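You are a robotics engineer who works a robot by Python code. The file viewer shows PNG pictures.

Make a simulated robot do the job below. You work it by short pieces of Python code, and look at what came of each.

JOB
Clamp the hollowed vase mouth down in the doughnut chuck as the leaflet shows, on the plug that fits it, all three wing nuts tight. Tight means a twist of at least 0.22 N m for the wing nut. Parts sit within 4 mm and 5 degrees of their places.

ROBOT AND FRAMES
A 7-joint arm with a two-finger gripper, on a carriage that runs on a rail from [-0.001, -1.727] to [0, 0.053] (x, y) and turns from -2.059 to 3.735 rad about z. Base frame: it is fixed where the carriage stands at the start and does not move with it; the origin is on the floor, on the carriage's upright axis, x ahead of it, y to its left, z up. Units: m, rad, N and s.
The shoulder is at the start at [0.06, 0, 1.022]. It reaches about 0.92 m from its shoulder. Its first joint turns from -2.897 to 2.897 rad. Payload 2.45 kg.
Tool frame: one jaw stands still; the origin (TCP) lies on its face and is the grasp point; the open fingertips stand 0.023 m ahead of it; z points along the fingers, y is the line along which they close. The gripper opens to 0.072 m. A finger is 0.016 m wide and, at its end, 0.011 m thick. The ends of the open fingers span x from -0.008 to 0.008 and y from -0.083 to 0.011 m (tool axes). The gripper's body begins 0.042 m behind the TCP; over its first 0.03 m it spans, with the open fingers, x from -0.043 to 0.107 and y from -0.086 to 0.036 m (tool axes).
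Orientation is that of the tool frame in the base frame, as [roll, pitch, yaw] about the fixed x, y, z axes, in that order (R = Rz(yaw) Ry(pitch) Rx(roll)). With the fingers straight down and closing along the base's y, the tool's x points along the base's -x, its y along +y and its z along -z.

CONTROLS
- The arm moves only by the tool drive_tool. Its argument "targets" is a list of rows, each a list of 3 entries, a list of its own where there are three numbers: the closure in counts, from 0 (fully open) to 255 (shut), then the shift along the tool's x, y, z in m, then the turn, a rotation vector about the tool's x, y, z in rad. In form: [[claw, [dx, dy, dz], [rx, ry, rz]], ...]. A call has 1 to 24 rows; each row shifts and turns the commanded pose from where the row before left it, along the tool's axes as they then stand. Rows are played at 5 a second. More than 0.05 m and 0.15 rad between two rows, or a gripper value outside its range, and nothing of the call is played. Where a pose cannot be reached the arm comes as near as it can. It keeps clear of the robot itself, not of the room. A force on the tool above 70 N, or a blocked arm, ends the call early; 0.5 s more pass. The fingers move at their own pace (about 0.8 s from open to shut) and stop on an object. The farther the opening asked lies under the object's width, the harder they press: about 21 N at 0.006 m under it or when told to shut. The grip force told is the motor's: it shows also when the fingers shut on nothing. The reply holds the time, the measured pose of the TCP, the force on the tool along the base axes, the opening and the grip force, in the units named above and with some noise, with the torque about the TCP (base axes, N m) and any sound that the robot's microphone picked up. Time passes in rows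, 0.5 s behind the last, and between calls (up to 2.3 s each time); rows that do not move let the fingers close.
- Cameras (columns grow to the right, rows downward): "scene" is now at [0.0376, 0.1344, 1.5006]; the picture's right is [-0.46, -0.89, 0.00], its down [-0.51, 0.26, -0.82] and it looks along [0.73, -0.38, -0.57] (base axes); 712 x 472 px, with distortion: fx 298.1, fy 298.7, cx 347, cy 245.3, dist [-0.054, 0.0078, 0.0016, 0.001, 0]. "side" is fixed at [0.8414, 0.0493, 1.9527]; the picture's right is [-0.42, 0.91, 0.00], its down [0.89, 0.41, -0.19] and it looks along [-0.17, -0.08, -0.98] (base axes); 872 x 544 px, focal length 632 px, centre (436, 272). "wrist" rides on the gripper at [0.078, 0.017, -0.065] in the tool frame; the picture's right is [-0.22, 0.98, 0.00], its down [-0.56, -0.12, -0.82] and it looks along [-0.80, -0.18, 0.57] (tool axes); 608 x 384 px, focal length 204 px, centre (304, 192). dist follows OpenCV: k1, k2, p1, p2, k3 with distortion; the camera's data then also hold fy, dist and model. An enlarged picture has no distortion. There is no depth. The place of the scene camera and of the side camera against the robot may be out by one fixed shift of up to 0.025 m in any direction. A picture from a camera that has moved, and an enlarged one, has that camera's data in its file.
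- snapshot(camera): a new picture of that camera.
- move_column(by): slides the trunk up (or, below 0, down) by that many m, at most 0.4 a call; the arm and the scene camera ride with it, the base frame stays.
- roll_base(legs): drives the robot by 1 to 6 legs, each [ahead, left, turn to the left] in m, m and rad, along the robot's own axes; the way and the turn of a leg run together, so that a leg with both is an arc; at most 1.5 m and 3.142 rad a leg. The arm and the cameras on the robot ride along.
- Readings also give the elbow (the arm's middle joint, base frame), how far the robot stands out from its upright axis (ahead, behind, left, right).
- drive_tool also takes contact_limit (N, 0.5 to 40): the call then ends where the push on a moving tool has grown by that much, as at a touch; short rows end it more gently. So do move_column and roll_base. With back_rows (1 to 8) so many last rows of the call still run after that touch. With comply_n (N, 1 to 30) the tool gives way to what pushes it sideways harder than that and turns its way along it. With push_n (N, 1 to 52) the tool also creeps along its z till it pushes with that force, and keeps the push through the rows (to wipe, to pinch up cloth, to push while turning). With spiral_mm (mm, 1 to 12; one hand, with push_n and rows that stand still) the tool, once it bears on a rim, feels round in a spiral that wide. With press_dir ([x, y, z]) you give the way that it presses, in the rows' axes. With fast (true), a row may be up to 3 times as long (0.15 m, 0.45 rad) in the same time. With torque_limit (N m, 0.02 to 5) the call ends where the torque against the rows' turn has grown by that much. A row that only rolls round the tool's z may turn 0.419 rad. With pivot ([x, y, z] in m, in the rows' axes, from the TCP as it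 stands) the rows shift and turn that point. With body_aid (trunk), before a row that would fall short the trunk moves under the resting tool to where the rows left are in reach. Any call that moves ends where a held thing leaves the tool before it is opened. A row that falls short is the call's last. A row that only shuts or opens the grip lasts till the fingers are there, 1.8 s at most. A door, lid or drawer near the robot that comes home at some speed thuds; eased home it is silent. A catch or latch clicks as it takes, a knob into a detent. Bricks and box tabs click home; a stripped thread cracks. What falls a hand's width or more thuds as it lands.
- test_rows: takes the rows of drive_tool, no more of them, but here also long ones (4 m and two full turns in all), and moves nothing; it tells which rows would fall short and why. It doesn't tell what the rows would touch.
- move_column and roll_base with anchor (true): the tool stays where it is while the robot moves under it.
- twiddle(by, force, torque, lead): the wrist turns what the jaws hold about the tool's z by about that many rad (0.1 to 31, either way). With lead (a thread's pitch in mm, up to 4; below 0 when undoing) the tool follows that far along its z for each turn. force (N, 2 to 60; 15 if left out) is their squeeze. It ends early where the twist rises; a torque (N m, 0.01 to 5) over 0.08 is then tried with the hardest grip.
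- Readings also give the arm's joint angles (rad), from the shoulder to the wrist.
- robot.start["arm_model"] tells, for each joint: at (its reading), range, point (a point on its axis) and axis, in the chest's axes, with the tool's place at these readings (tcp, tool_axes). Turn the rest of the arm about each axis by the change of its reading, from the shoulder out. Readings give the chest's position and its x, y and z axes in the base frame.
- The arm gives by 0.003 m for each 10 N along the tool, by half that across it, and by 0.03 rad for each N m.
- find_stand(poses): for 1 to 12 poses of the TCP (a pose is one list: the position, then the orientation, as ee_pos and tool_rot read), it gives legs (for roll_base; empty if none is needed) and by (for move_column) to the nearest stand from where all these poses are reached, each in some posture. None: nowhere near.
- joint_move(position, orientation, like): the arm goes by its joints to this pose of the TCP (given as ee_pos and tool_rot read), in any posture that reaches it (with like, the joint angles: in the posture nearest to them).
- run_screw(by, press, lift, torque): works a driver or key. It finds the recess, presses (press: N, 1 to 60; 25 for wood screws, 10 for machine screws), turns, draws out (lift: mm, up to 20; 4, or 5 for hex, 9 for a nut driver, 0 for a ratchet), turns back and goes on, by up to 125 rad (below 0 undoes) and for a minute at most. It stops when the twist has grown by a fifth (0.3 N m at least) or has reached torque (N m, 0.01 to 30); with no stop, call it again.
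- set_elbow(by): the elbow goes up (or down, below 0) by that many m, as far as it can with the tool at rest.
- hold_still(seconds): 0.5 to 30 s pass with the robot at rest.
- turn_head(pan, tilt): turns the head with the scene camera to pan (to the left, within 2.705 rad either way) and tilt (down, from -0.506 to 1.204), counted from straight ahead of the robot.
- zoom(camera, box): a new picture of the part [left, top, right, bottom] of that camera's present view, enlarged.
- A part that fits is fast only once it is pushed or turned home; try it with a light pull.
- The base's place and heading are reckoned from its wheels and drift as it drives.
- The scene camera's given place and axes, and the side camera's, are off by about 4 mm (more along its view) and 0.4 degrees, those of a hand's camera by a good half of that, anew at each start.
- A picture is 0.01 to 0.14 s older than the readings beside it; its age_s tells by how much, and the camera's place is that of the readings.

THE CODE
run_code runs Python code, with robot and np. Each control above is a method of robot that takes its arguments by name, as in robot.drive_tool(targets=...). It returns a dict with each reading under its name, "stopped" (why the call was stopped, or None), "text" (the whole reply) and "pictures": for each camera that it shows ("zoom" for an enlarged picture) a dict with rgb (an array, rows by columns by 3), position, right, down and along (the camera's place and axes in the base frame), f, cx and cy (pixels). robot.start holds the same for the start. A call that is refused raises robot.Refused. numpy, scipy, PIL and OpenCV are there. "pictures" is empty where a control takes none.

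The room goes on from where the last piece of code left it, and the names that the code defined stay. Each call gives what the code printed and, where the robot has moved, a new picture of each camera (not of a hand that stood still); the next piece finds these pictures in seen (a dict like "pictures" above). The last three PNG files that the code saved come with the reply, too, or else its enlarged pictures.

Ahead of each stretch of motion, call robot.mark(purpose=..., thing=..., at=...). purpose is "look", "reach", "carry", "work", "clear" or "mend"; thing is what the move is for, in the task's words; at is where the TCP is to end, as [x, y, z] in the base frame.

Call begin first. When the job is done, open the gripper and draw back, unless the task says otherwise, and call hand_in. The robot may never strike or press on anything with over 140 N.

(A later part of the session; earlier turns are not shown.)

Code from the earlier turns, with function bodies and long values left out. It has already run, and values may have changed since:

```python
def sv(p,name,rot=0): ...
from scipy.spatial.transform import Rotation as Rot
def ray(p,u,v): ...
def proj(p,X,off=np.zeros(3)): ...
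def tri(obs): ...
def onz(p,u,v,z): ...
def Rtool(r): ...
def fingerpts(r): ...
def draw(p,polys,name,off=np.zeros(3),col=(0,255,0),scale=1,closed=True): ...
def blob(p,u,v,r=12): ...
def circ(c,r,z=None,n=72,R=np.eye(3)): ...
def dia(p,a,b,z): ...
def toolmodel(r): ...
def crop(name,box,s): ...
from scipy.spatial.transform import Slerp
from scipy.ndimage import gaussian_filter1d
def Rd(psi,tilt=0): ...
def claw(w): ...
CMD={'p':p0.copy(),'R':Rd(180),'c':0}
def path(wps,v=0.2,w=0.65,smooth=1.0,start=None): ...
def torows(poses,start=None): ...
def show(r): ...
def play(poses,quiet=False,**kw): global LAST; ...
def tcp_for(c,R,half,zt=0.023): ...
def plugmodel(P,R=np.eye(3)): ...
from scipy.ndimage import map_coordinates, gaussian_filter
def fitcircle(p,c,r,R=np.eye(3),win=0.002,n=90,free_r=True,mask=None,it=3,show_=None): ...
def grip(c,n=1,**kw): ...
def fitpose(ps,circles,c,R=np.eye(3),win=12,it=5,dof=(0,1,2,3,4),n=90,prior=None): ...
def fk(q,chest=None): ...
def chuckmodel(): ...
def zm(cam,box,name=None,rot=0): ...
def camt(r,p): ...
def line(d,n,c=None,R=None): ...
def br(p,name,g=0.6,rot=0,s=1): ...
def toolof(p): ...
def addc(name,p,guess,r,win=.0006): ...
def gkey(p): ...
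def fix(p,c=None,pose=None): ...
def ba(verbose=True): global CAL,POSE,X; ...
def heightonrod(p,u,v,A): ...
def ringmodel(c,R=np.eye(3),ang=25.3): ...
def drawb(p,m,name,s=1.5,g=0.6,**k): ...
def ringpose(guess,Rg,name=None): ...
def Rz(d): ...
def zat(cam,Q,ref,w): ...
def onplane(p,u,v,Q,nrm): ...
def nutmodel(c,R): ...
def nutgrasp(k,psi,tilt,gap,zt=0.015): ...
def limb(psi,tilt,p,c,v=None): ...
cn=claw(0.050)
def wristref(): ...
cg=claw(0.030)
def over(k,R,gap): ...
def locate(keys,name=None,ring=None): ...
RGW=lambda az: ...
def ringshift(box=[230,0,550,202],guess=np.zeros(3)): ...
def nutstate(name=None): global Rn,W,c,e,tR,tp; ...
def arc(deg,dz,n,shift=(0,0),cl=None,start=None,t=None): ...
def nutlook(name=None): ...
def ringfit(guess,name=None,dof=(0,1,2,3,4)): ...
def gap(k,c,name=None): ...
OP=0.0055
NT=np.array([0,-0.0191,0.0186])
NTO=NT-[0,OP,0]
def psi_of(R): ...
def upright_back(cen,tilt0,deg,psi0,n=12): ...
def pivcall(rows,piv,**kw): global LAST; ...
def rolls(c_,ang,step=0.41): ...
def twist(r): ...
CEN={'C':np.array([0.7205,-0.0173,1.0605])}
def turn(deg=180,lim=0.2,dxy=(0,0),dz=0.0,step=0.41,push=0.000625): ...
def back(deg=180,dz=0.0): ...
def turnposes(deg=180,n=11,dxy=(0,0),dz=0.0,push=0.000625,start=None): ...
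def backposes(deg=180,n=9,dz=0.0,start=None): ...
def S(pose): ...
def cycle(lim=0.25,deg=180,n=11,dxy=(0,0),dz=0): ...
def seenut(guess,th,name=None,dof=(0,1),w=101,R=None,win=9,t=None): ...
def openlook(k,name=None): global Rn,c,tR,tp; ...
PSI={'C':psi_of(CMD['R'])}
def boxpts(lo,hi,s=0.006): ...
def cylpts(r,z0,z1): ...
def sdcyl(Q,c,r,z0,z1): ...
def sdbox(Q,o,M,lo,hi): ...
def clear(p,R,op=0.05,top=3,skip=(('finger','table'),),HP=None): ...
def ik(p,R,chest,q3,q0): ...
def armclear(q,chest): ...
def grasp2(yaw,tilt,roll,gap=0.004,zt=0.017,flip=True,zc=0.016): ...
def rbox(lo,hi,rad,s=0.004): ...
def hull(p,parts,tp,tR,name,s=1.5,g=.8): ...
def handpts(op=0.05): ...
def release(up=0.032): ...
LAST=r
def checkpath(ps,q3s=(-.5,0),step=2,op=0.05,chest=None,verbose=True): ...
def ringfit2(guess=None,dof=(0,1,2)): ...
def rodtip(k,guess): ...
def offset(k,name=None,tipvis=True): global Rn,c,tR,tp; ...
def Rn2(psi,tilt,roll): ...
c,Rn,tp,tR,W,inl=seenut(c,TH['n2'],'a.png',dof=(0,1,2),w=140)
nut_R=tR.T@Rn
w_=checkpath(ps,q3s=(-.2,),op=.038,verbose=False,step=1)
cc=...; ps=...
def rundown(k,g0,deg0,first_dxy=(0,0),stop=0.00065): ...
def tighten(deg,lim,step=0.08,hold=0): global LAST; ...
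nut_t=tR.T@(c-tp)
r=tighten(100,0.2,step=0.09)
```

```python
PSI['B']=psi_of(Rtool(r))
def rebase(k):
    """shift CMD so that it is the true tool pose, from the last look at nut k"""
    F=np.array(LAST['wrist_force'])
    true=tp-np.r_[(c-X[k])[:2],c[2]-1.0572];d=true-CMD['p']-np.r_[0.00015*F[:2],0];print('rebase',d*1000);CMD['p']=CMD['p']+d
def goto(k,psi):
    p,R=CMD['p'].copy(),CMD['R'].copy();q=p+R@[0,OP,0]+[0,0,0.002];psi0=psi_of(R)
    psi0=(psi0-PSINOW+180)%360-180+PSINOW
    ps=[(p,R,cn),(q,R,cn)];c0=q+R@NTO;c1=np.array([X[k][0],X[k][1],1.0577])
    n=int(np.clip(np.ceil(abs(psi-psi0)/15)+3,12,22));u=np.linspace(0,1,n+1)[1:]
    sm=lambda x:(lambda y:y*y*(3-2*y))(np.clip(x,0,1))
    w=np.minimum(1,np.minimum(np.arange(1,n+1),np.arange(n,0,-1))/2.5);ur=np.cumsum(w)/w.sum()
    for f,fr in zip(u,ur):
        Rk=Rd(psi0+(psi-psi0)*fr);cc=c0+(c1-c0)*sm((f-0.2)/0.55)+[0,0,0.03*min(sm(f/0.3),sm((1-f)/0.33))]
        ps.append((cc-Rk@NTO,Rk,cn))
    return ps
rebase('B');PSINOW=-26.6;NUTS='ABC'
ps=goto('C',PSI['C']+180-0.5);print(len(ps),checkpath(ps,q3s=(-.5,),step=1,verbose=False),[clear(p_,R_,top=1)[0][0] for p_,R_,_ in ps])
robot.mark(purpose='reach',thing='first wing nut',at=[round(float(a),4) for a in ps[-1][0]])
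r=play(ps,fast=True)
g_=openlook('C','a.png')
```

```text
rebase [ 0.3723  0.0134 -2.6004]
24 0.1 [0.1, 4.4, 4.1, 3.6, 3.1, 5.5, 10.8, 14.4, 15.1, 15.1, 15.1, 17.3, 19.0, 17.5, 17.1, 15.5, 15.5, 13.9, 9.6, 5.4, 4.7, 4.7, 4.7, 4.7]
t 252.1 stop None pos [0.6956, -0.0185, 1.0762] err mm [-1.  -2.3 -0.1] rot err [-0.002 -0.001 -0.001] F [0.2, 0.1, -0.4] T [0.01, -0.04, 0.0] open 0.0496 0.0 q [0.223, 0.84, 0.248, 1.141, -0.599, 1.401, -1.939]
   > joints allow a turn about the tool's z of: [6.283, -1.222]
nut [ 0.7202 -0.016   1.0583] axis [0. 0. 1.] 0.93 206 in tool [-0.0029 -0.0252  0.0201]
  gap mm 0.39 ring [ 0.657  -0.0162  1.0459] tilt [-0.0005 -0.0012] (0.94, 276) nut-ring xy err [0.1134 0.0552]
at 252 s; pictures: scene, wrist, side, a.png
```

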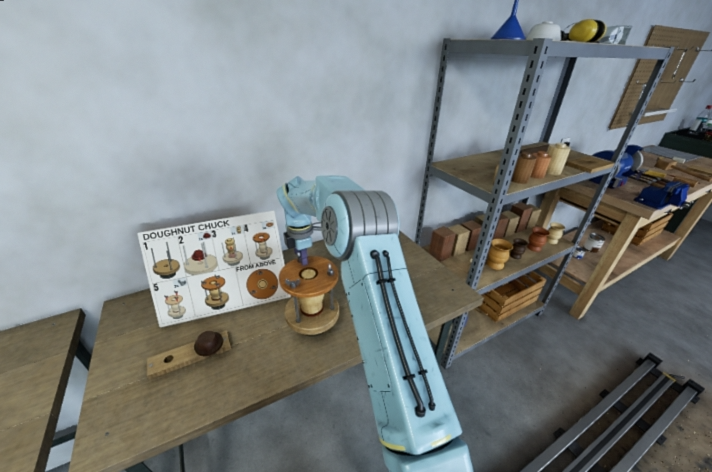

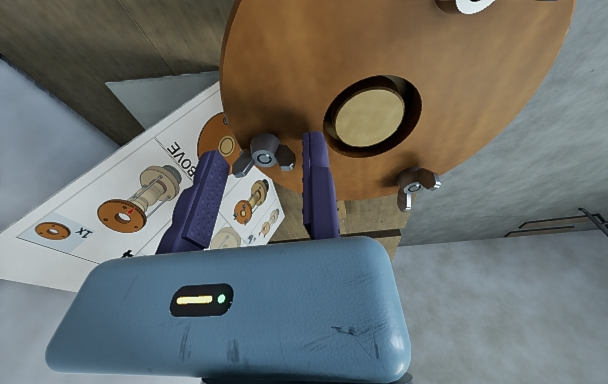

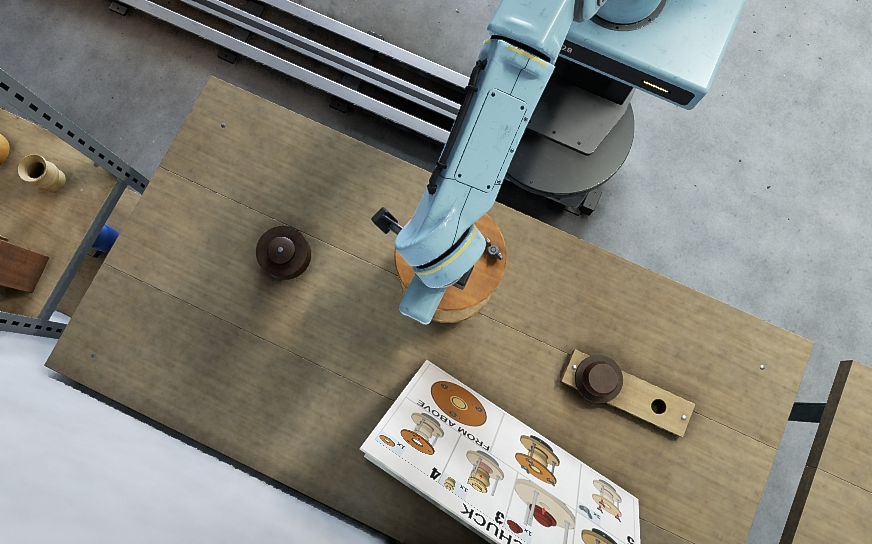

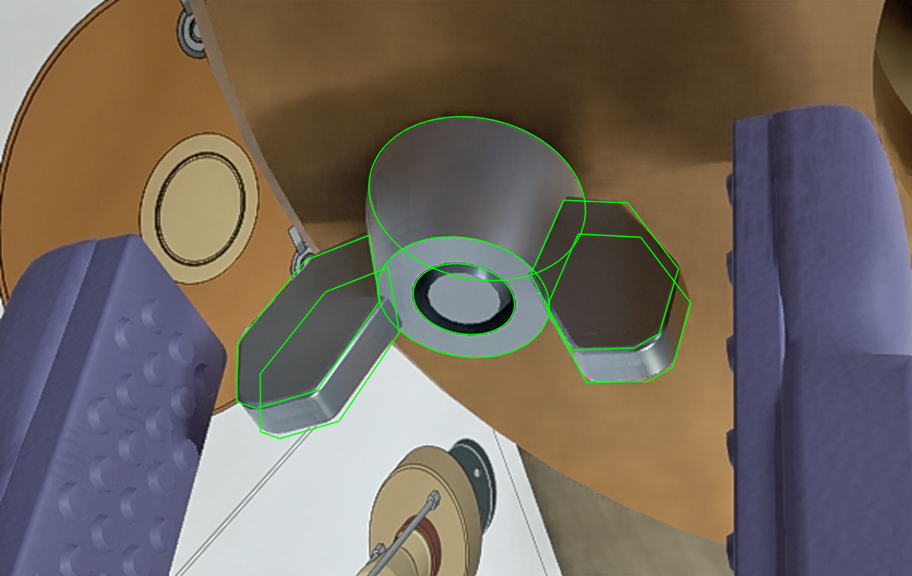

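```python
def report(r,p0,t):
    T=np.array(r['wrist_torque'])-np.cross(Rtool(r)@t,r['wrist_force'])
    print('   turned',round((p0-psi_of(Rtool(r))+20)%360-20,1),'psi',round(psi_of(Rtool(r)),1),'twist',round(T[2],3));return T[2]
def grip_tighten(steps,lim):
    global nut_t
    ct=tR.T@(c-tp);d=(ct-NT)*[0.8,1,0.7];nut_t=ct-d;nut_t[1]=-0.0191
    rows=[[cn,[float(a) for a in d],[0,0,0]],[cg,[0,0,0],[0,0,0]]]+[[cg,[0,0,round(0.00125*a/2/np.pi,7)],[0,0,a]] for a in steps]
    p0=psi_of(Rtool(LAST));r=pivcall(rows,nut_t,torque_limit=lim);report(r,p0,nut_t);return r
r=grip_tighten([0.08]+[0.14]*8+[0.1]+[0.07]*12,0.25)
g_=openlook('C','a.png')
```

```text
t 257.6 stop None pos [0.7293, -0.0012, 1.0759] err mm [-2.6 -3.9  1.1] rot err [-0.002 -0.002 -0.004] F [-1.2, -3.0, -0.1] T [0.03, -0.02, 0.02] open 0.0375 21.0 q [-0.024, 0.944, -0.229, 0.925, -0.258, 1.532, -0.03]
   > joints allow a turn about the tool's z of: [4.189, -3.316]
   turned 122.8 psi 146.3 twist 0.009
nut [ 0.721  -0.0155  1.0573] axis [0. 0. 1.] 0.9 210 in tool [-0.0014 -0.0191  0.0187]
  gap mm -0.05 ring [ 0.6578 -0.0155  1.0452] tilt [-0.0024  0.0001] (0.92, 225) nut-ring xy err [ 0.1039 -0.1929]
at 258 s; pictures: scene, wrist, side, a.png
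```

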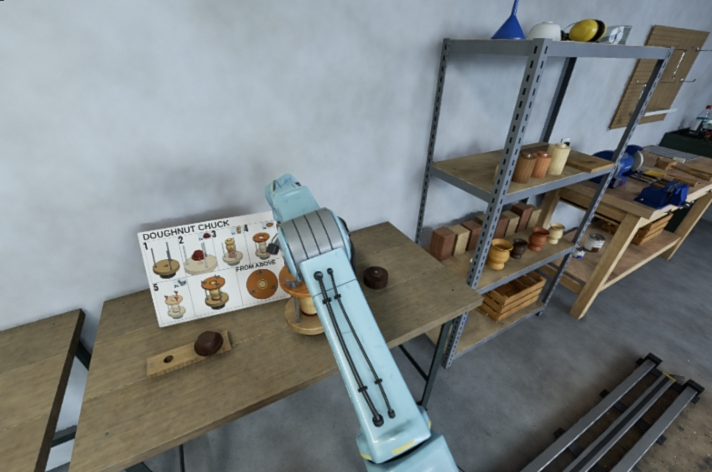

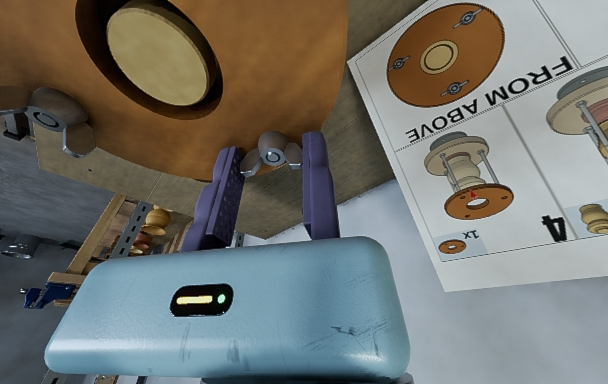

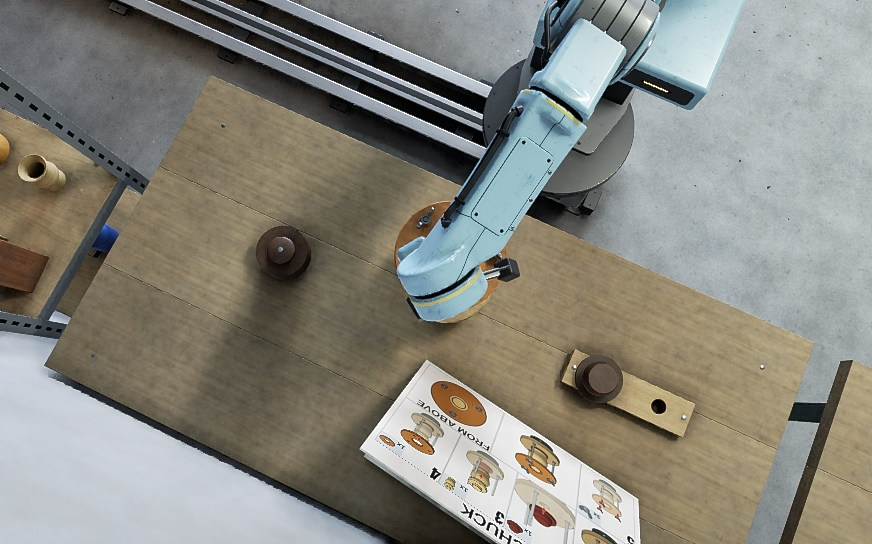

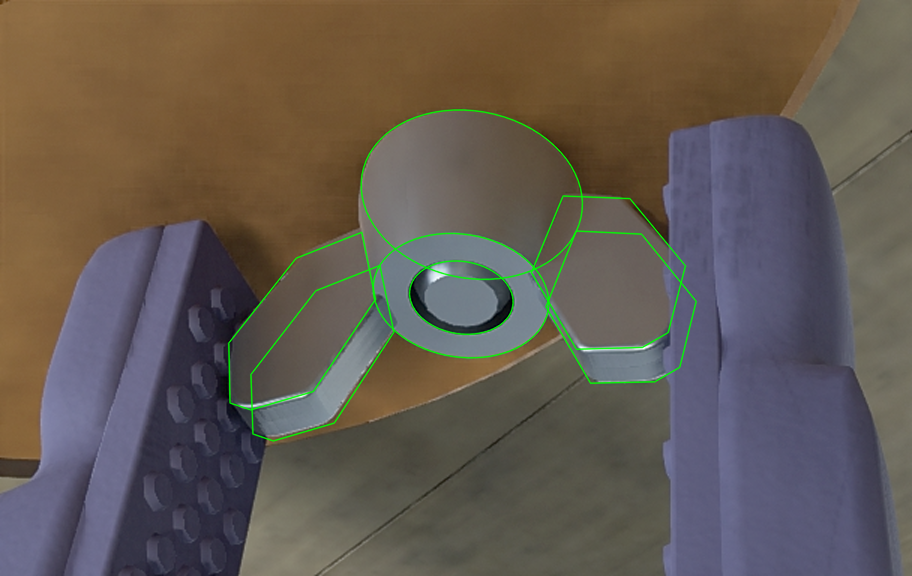

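```python
nut_t=tR.T@(c-tp)
r=tighten(108,0.25,step=0.08)
g_=openlook('C','a.png')
```

```text
t 264.4 stop None pos [0.7332, -0.0302, 1.0752] err mm [-2.4 -2.1  0.8] rot err [ 0.004 -0.001 -0.002] F [-1.5, 1.0, 0.8] T [-0.01, 0.06, 0.11] open 0.0374 20.8 q [-0.12, 1.028, -0.648, 0.873, 0.061, 1.651, 1.599]
   > joints allow a turn about the tool's z of: [2.269, -5.061]
   turned 107.8 psi 38.5 twist 0.102
nut [ 0.721  -0.0172  1.056 ] axis [0. 0. 1.] 0.9 205 in tool [-0.0022 -0.0189  0.0191]
  gap mm -0.25 ring [ 0.6582 -0.0172  1.0448] tilt [0.008  0.0019] (0.76, 146) nut-ring xy err [-0.3062 -0.2357]
at 264 s; pictures: scene, wrist, side, a.png
```

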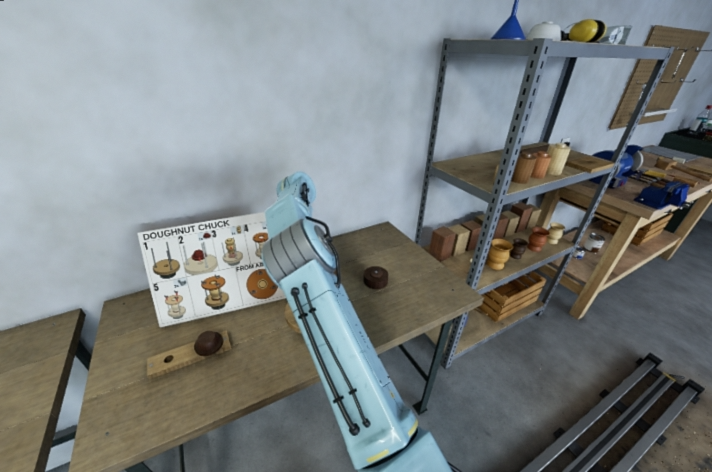

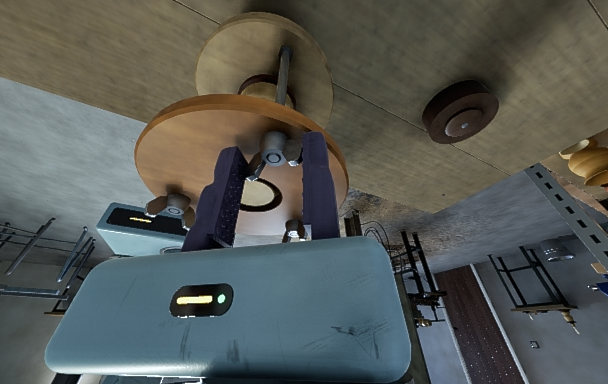

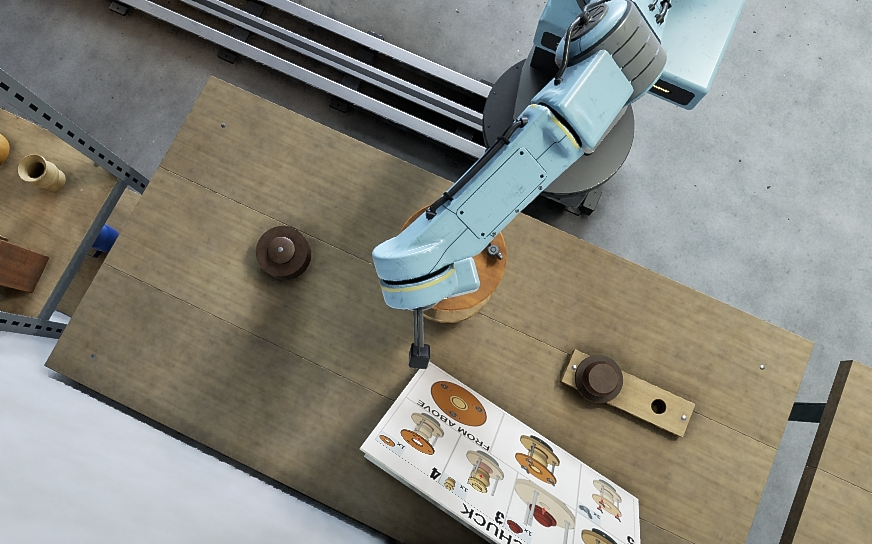

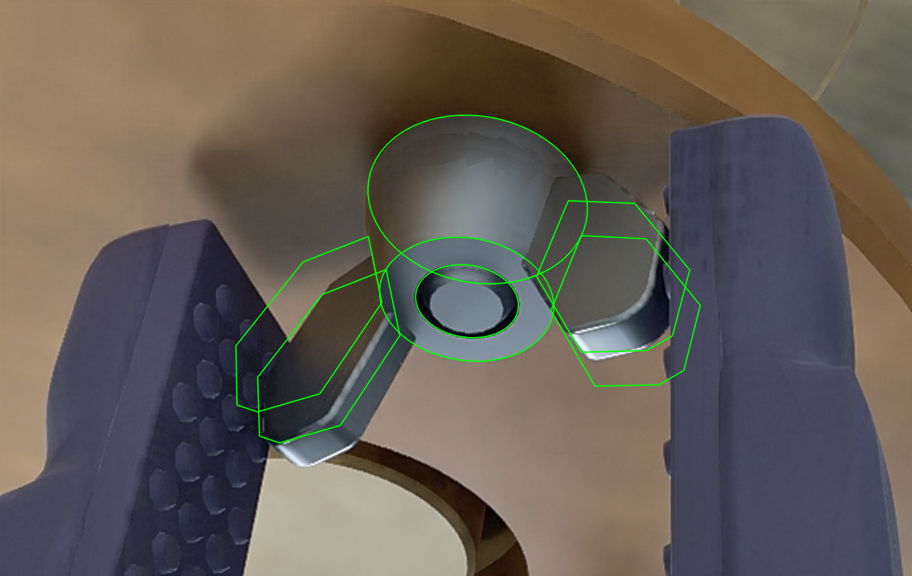

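```python
def wingheading(c,guess,span=40,name=None):
    W=zat('wrist',c,wristref(),130);q=fix(W)
    g=np.stack([gaussian_filter(np.sqrt(W['rgb'][...,i].astype(float)),1.0) for i in range(3)],-1);gy,gx=np.gradient(g,axis=(0,1))
    sc=[];ths=np.arange(guess-span,guess+span,0.5)
    for th in ths:
        s=0
        for Pq in nutmodel(c,Rz(th))[3:]:
            uv=proj(q,Pq)-.5
            for i in (2,3,4,5):
                a,b=uv[i],uv[i+1];L=np.linalg.norm(b-a);n=np.array([b[1]-a[1],a[0]-b[0]])/L;Sx=np.linspace(a,b,12 if i!=3 else 4)
                v=np.stack([map_coordinates(gx[...,j],Sx.T[::-1],order=1)*n[0]+map_coordinates(gy[...,j],Sx.T[::-1],order=1)*n[1] for j in range(3)],1)
                s+=np.minimum(np.linalg.norm(v,axis=1),0.8).sum()
        sc.append(s)
    sc=gaussian_filter1d(sc,2);th=ths[int(np.argmax(sc))]
    if name: drawb(W,nutmodel(c,Rz(th)),name,g=.7)
    return th
THW={'C':wingheading(c,-35,name='a.png')};print(THW)
```

```text
{'C': np.float64(-38.0)}
at 264 s; pictures: a.png
```

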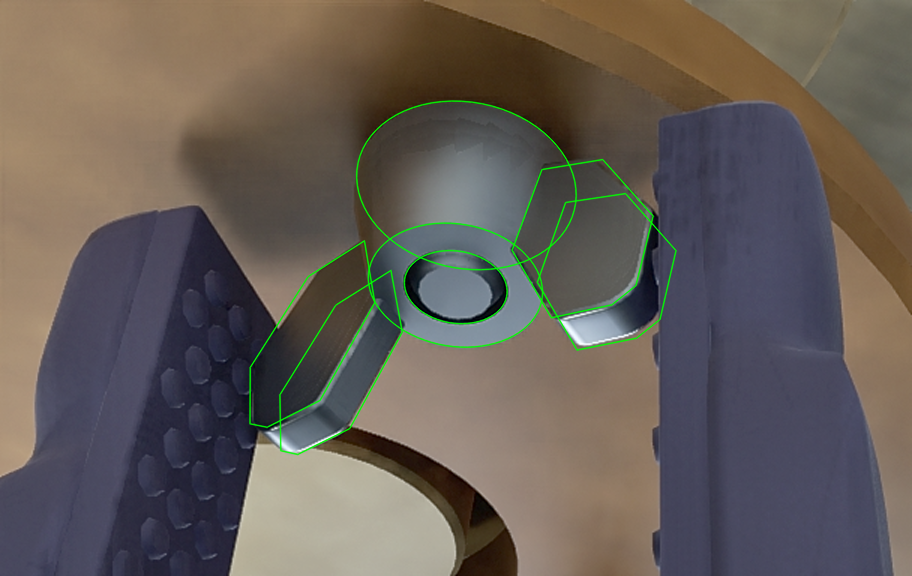

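```python
HT=np.array([0,-0.0080,0.0186]);ch_=255
def hubgrip(psi):
    ct=tR.T@(c-tp);p,R=CMD['p'].copy(),CMD['R'].copy();cen=p+R@ct;psi0=psi_of(R);psi0=(psi0-psi+180)%360-180+psi
    ps=[]
    if CMD['c']!=cn:
        ps=[(p,R,cn),(cen-R@NTO,R,cn)]
    n=int(np.ceil(abs(psi-psi0)/8.2))
    ps+=[(cen-Rd(a)@NTO,Rd(a),cn) for a in np.linspace(psi0,psi,n+1)[1:]]
    Rk=Rd(psi)
    for h in (0.018,0.0115): ps.append((cen-Rk@[0,-h,HT[2]],Rk,claw(2*h+0.001)))
    return ps
robot.mark(purpose='work',thing='first wing nut',at=[round(float(a),4) for a in (np.r_[X['C'][:2],1.057]-Rd(90)@HT)])
r=play(hubgrip(120))
def hublook(k,h,name='a.png'):
    global c,Rn,tp,tR
    c,Rn,tp,tR,W,inl=seenut(None,THW[k],None,dof=(0,1,2),w=130,t=np.array([0,-h,HT[2]]))
    th=wingheading(c,psi_of(tR)-180+30,span=30,name=name);print('  wing heading',th,'at',round((th-psi_of(tR))%180,1),'from jaws');THW[k]=th
hublook('C',0.0115)
```

```text
t 267.8 stop None pos [0.7309, -0.012, 1.0766] err mm [-1.1 -3.   2.6] rot err [ 0.004  0.001 -0.003] F [0.1, 0.2, 0.5] T [0.01, -0.01, 0.0] open 0.0238 0.1 q [-0.04, 0.963, -0.323, 0.901, -0.187, 1.566, 0.367]
   > joints allow a turn about the tool's z of: [3.665, -3.665]
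nut [ 0.7208 -0.0164  1.0569] axis [0. 0. 1.] 0.9 201 in tool [-0.0001 -0.0126  0.0193]
  wing heading -37.259377497189305 at 23.0 from jaws
at 268 s; pictures: scene, wrist, side, a.png
```

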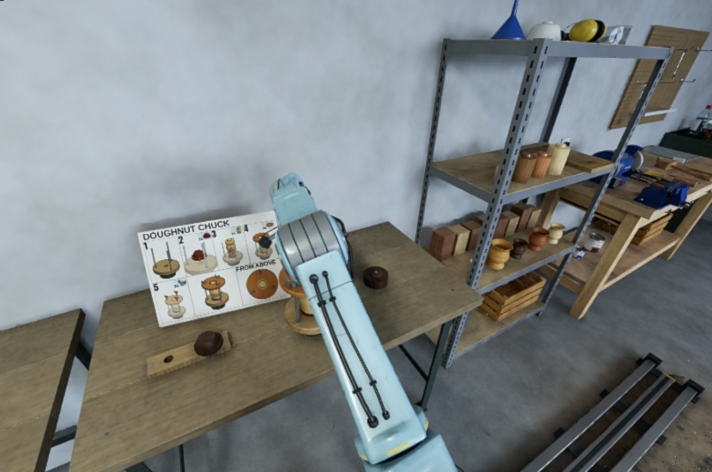

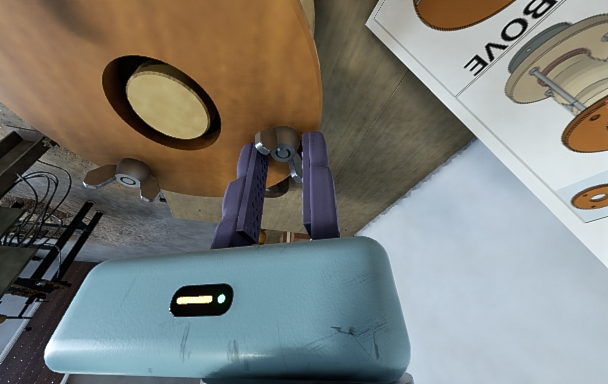

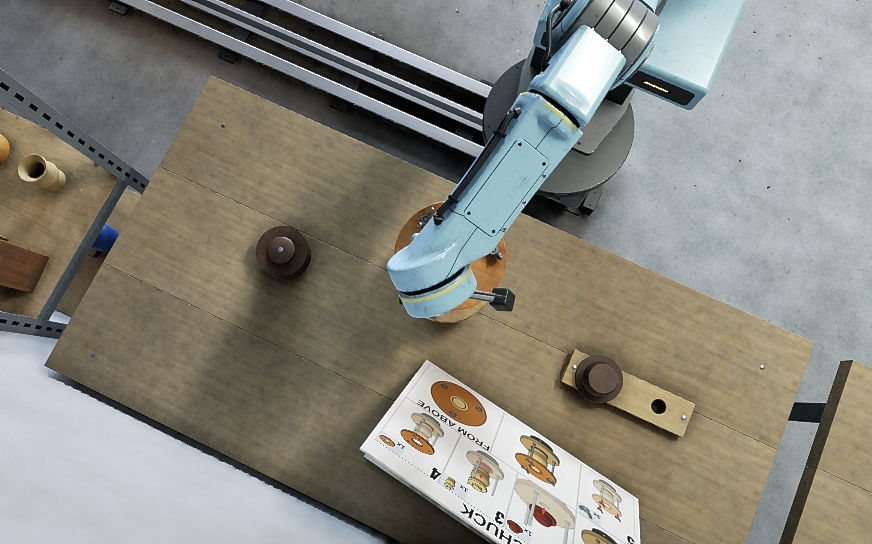

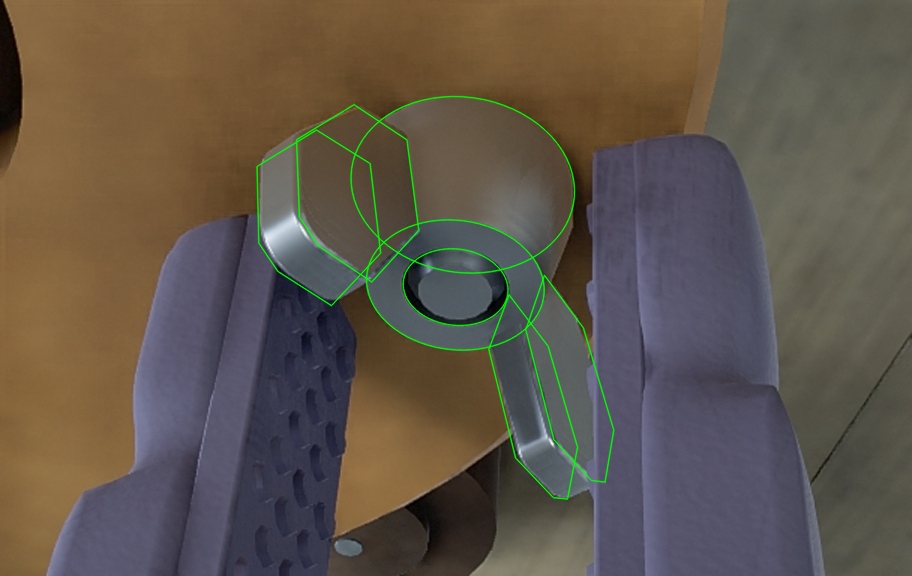

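```python
def hubturn(k,deg,lim,close=False,step=0.05,hold=0):
    global nut_t
    ct=tR.T@(c-tp);rows=[]
    if close:
        d=(ct-HT)*[0.8,1,0.7];nut_t=ct-d;rows=[[CMD['c'],[float(a) for a in d],[0,0,0]],[255,[0,0,0],[0,0,0]]]
    else: nut_t=ct
    n=max(1,int(np.ceil(np.radians(deg)/step)));a=np.radians(deg)/n
    rows+=[[255,[0,0,0],[0,0,round(a,6)]]]*n+[[255,[0,0,0],[0,0,0]]]*hold
    p0=psi_of(Rtool(LAST));r=pivcall(rows,nut_t,torque_limit=lim);T=report(r,p0,nut_t)
    hublook(k,0.008);return r,T
r,T=hubturn('C',24,0.4,close=True)
```

```text
t 272.1 stop None pos [0.7283, -0.0166, 1.0766] err mm [-0.8 -2.1  3.1] rot err [-0.005  0.005  0.009] F [-3.5, -2.2, 5.8] T [0.0, 0.19, 0.41] open 0.0155 20.8 q [-0.073, 0.969, -0.419, 0.915, -0.117, 1.576, 0.723]
   > joints allow a turn about the tool's z of: [3.316, -4.189]
   turned 23.3 psi 96.5 twist 0.396
nut [ 0.7213 -0.0169  1.0569] axis [0. 0. 1.] 0.83 206 in tool [-0.0004 -0.0081  0.0202]
  wing heading -46.95593659542857 at 36.5 from jaws
at 272 s; pictures: scene, wrist, side, a.png
```

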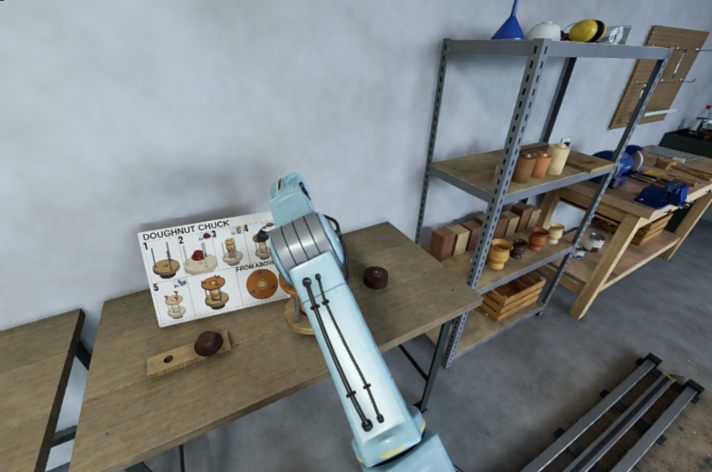

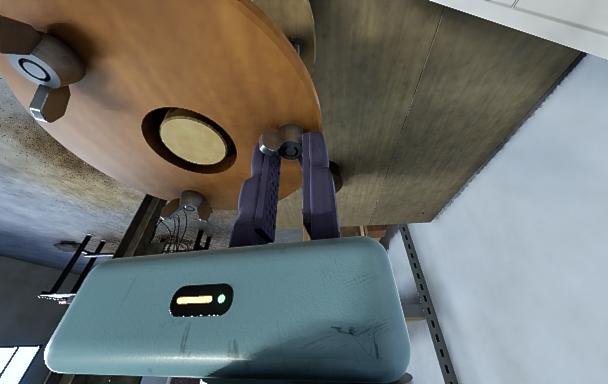

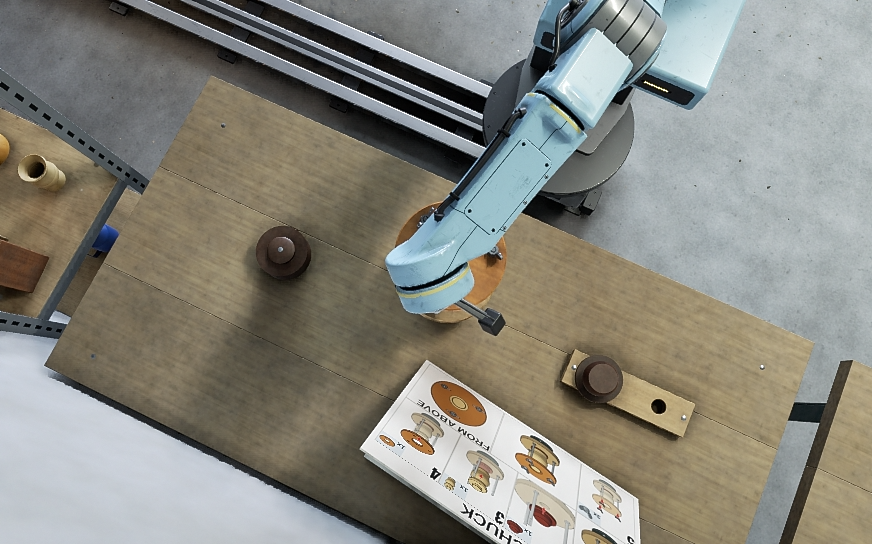

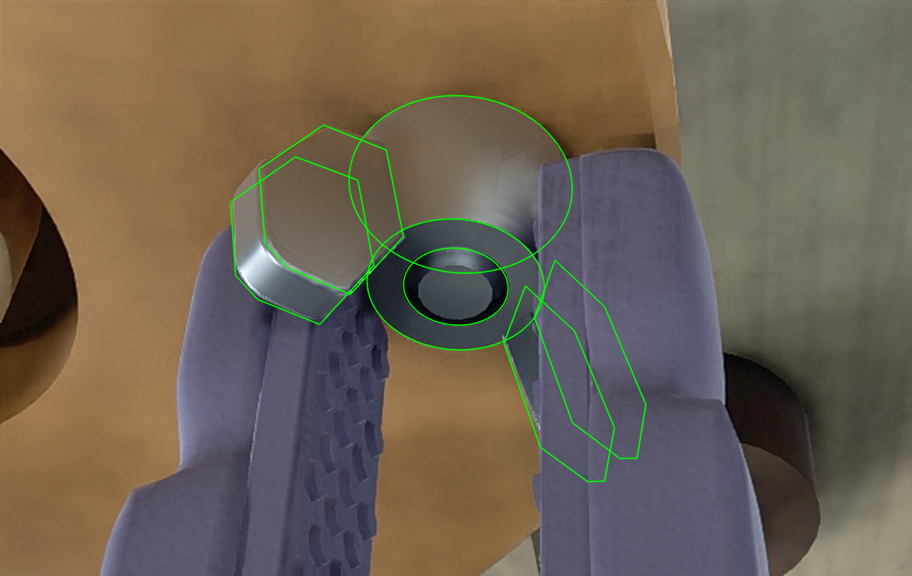

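```python
def nutheading(k,guess):
    cc,_,_,_,_,inl=seenut(np.r_[X[k][:2],1.057],guess,None,dof=(0,1,2),w=130)
    return wingheading(cc,guess,span=25)
THW['A']=nutheading('A',PSI['A']-90);THW['B']=nutheading('B',PSI['B']-90);print(THW,PSI)
c28=claw(0.028);HO=np.array([0,-0.014,0.0186])
sm=lambda x:(lambda y:y*y*(3-2*y))(np.clip(x,0,1))
def letgo(k):
    cen=CMD['p']+CMD['R']@(tR.T@(c-tp));F=np.array(LAST['wrist_force'])
    d=np.r_[X[k][:2],1.0567]-(cen+F*[.00015,.00015,.0003]);print('rebase',d*1000);CMD['p']=CMD['p']+d;cen=cen+d
    R=Rz(1.0)@CMD['R'];t=CMD['R'].T@(cen-CMD['p']);c0=np.r_[X[k][:2],1.0585]
    return [(cen-R@t,R,claw(0.022)),(c0-R@HO,R,c28)],c0
def hop(k0,k,psi):
    ps,c0=letgo(k0);psi0=(psi_of(ps[-1][1])-psi+180)%360-180+psi;c1=np.r_[X[k][:2],1.0570]
    n=int(np.clip(np.ceil(abs(psi-psi0)/7.5)+7,13,22))
    for i in range(1,n+1):
        f=i/n;fr=np.clip((i-3)/(n-6.5),0,1)
        Rk=Rd(psi0+(psi-psi0)*fr);cc=c0+(c1-c0)*sm((i-2.7)/(n-6.2))+[0,0,0.028*min(sm(i/4),sm((n-i)/4.5))]
        ps.append((cc-Rk@HO,Rk,c28))
    return ps
ps=hop('C','A',(THW['A']-24-60)%180+60)
print([np.round(p_+R_@HO,3) for p_,R_,_ in ps])
if abs(THW['A']-(PSI['A']-90))<6:
    robot.mark(purpose='reach',thing='second wing nut',at=[round(float(a),4) for a in ps[-1][0]])
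    r=play(ps);hublook('A',0.014);gap('A',c)
```

```text
nut [ 0.6282 -0.0704  1.0578] axis [0. 0. 1.] 0.92 204 in tool [-0.0429 -0.1068  0.0201]
nut [0.6282 0.0371 1.0577] axis [0. 0. 1.] 0.81 198 in tool [ 0.0639 -0.0945  0.0201]
{'C': np.float64(-46.95593659542857), 'A': np.float64(-13.880610786852941), 'B': np.float64(-115.58539024248671)} {'C': np.float64(89.70228521544534), 'A': np.float64(77.11938921314706), 'B': np.float64(-26.585390242486724)}
rebase [ 0.7566 -0.4839  1.706 ]
[array([ 0.716, -0.017,  1.057]), array([ 0.721, -0.017,  1.058]), array([ 0.721, -0.017,  1.063]), array([ 0.721, -0.017,  1.072]), array([ 0.721, -0.017,  1.082]), array([ 0.714, -0.02 ,  1.086]), array([ 0.702, -0.028,  1.086]), array([ 0.685, -0.037,  1.086]), array([ 0.668, -0.047,  1.086]), array([ 0.651, -0.057,  1.085]), array([ 0.637, -0.065,  1.085]), array([ 0.629, -0.069,  1.084]), array([ 0.628, -0.07 ,  1.078]), array([ 0.628, -0.07 ,  1.069]), array([ 0.628, -0.07 ,  1.061]), array([ 0.628, -0.07 ,  1.057])]
t 276.0 stop None pos [0.634, -0.0609, 1.0743] err mm [-2.7 -1.8 -1.3] rot err [ 0.004  0.001 -0.007] F [0.5, -0.5, -0.4] T [-0.02, 0.03, 0.01] open 0.0275 0.0 q [0.049, 0.7, -0.229, 1.424, -0.162, 1.22, 0.016]
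   > joints allow a turn about the tool's z of: [4.538, -3.491]
nut [ 0.6283 -0.0699  1.0575] axis [0. 0. 1.] 0.93 198 in tool [-0.0009 -0.0129  0.0177]
  wing heading -13.821182816319094 at 24.5 from jaws
  gap mm -0.09 ring [ 0.6584 -0.0163  1.0453] tilt [0.0066 0.0014] (0.94, 267) nut-ring xy err [-0.0355 -0.2742]
at 276 s; pictures: scene, wrist, side, a.png
```

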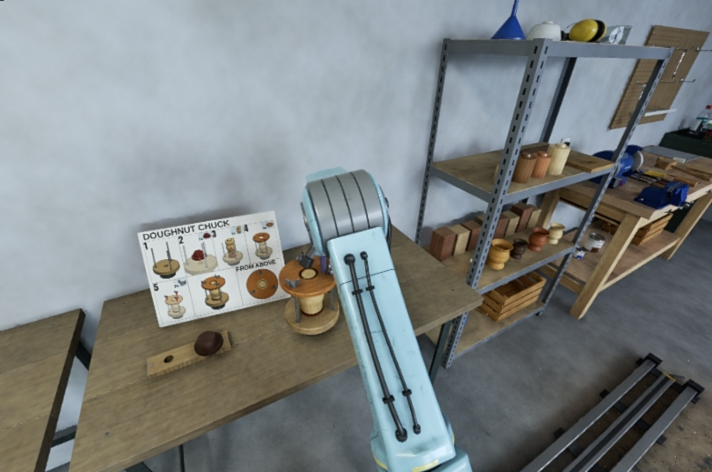

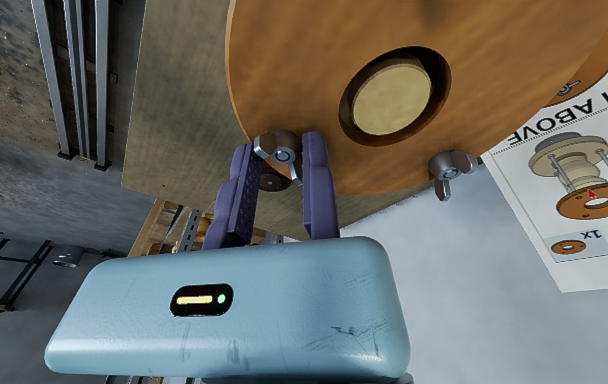

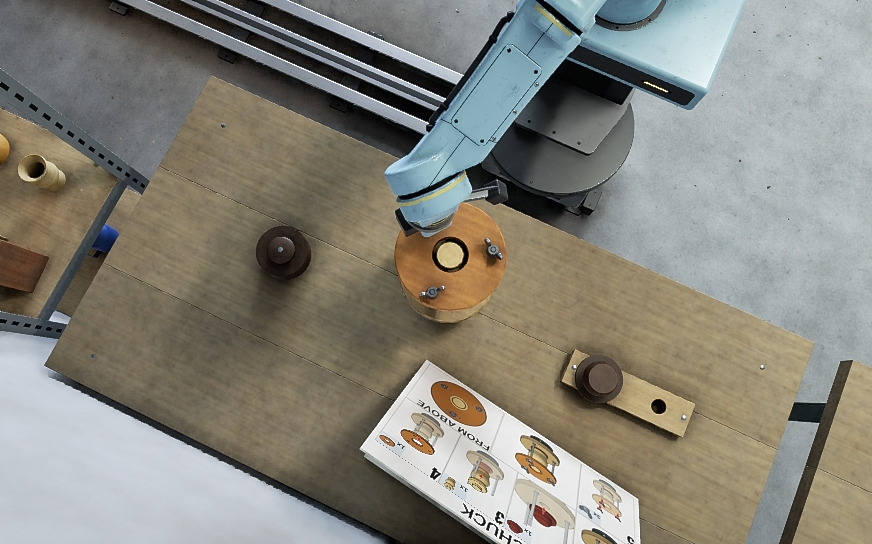

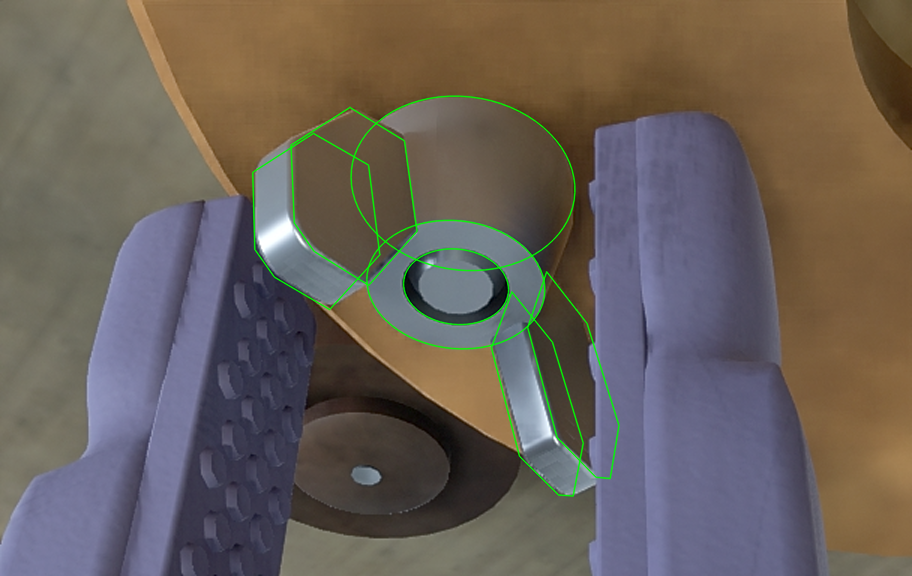

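```python
robot.mark(purpose='work',thing='second wing nut',at=[round(float(a),4) for a in (np.r_[X['A'][:2],1.057]-Rd(110)@HT)])
r,T=hubturn('A',60,0.3,close=True,step=0.05)
```

```text
t 282.3 stop None pos [0.6352, -0.0718, 1.0773] err mm [-2.2 -1.   1.1] rot err [0.003 0.008 0.001] F [-4.0, -1.9, 5.5] T [0.0, 0.07, 0.21] open 0.0152 21.1 q [-0.093, 0.749, -0.508, 1.405, 0.023, 1.286, 0.867]
   > joints allow a turn about the tool's z of: [3.491, -4.538]
   turned 59.5 psi 82.2 twist 0.191
nut [ 0.6277 -0.07    1.057 ] axis [0. 0. 1.] 0.89 201 in tool [-0.0004 -0.008   0.0197]
  wing heading -63.82603663270473 at 34.0 from jaws
at 282 s; pictures: scene, wrist, side, a.png
```

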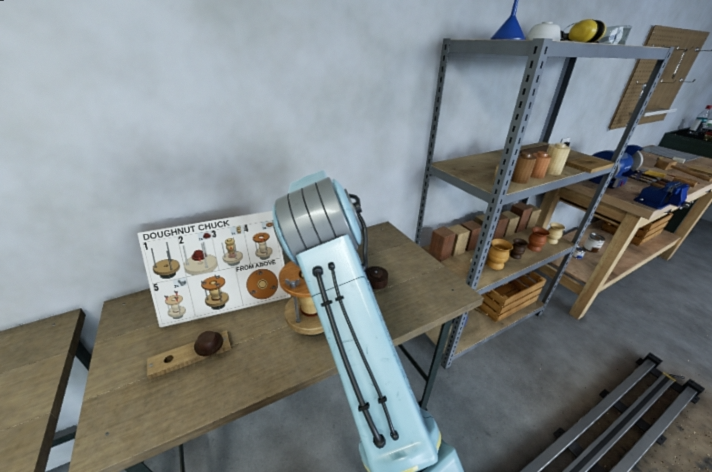

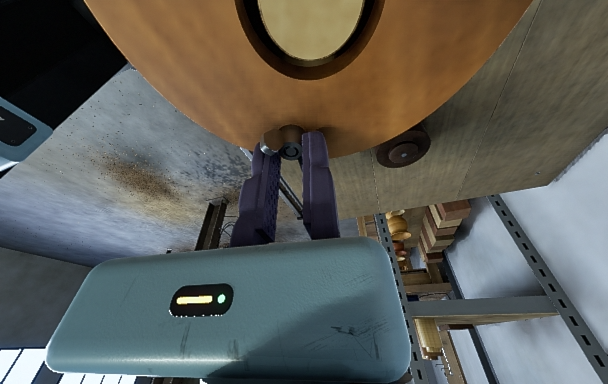

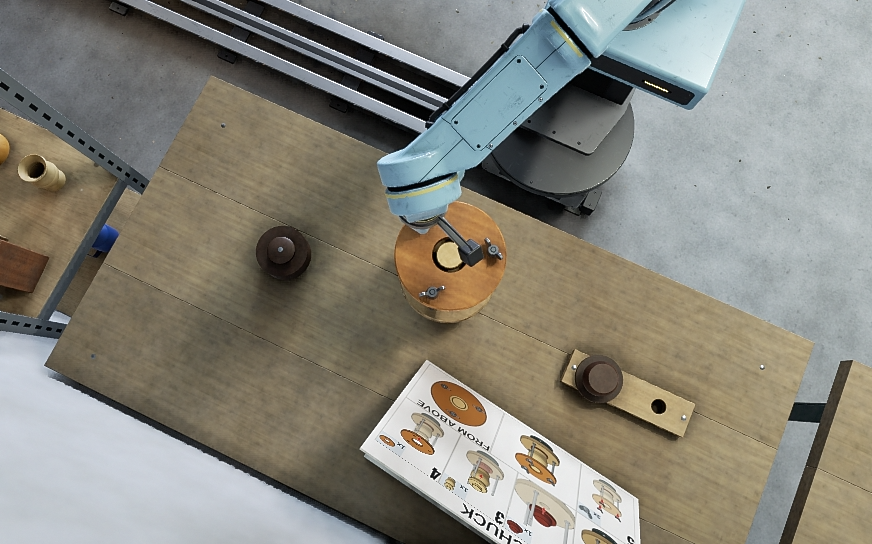

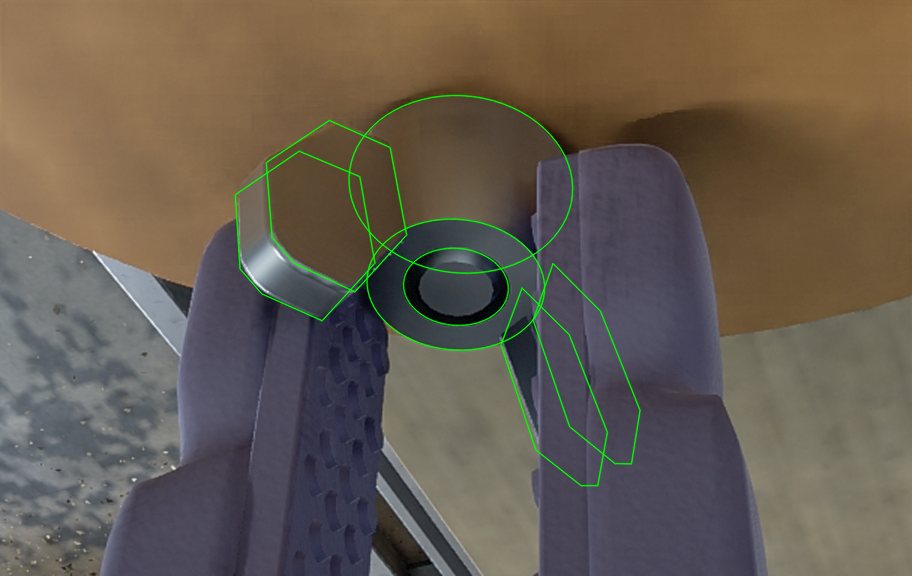

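```python
r,T=hubturn('A',11,0.3,step=0.04)
```

```text
t 283.5 stop None pos [0.6352, -0.0745, 1.0771] err mm [-1.9 -2.2  0.9] rot err [-0.     0.002  0.007] F [0.6, -0.4, 3.1] T [0.09, 0.1, 0.23] open 0.0155 20.8 q [-0.119, 0.756, -0.56, 1.414, 0.063, 1.286, 1.019]
   > joints allow a turn about the tool's z of: [3.316, -4.712]
   turned 10.7 psi 71.5 twist 0.228
nut [ 0.6269 -0.0694  1.0576] axis [0. 0. 1.] 0.76 210 in tool [-0.0005 -0.008   0.0199]
  wing heading -73.4375903671937 at 35.0 from jaws
at 283 s; pictures: scene, wrist, side, a.png
```

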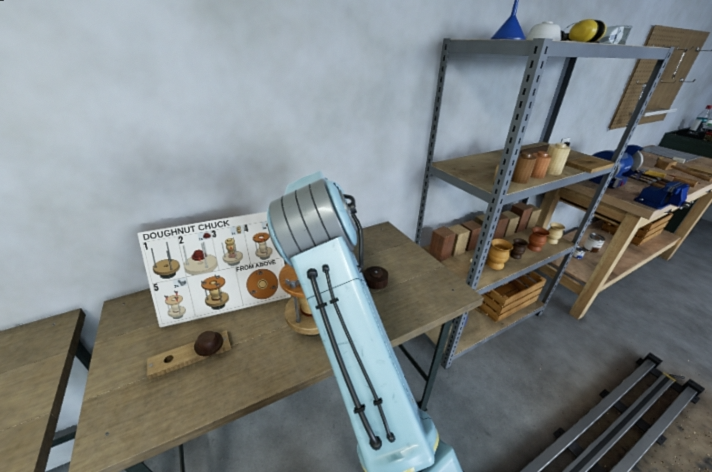

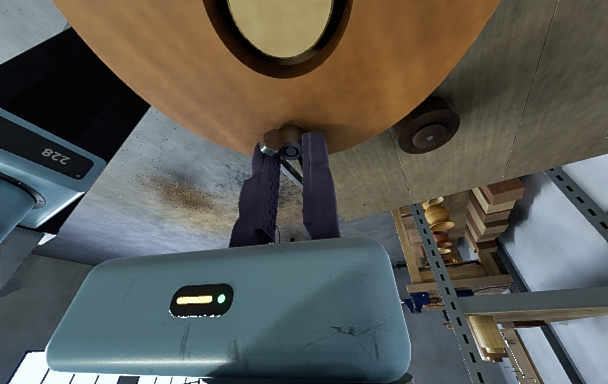

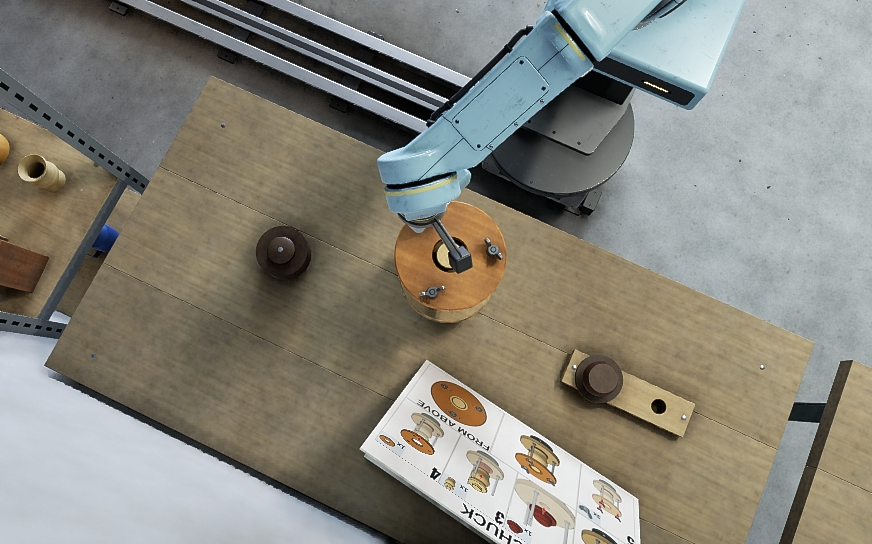

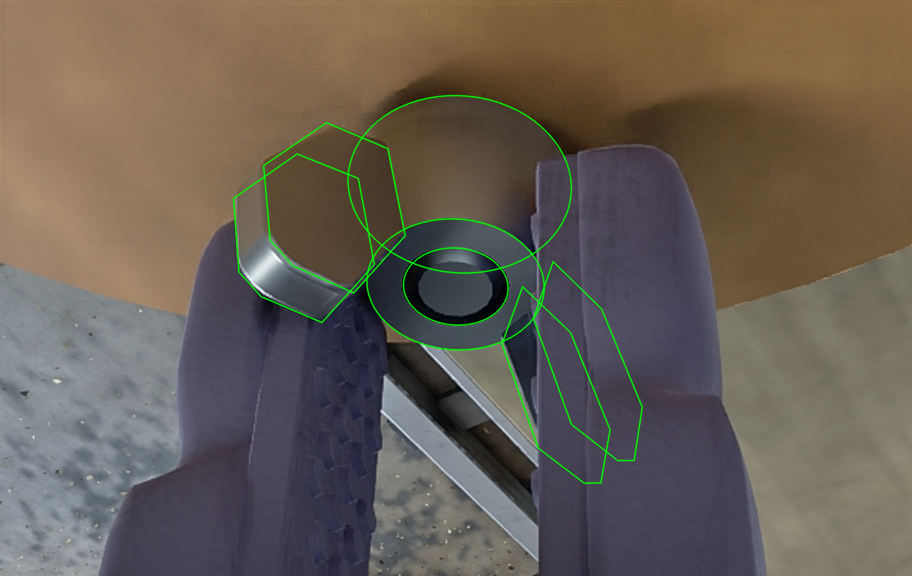

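```python
r,T=hubturn('A',38,0.25,step=0.06)
```

```text
t 287.1 stop None pos [0.6316, -0.0768, 1.0766] err mm [-2.6 -0.2  0.4] rot err [-0.001  0.002  0.008] F [-3.8, 0.4, 3.6] T [0.12, 0.1, 0.36] open 0.0155 21.6 q [-0.208, 0.805, -0.745, 1.419, 0.185, 1.347, 1.55]
   > joints allow a turn about the tool's z of: [2.618, -5.411]
   turned 37.9 psi 33.6 twist 0.338
nut [ 0.6269 -0.0712  1.0571] axis [0. 0. 1.] 0.89 210 in tool [-0.0007 -0.0082  0.0201]
  wing heading -109.39623758325678 at 37.0 from jaws
at 287 s; pictures: scene, wrist, side, a.png
```

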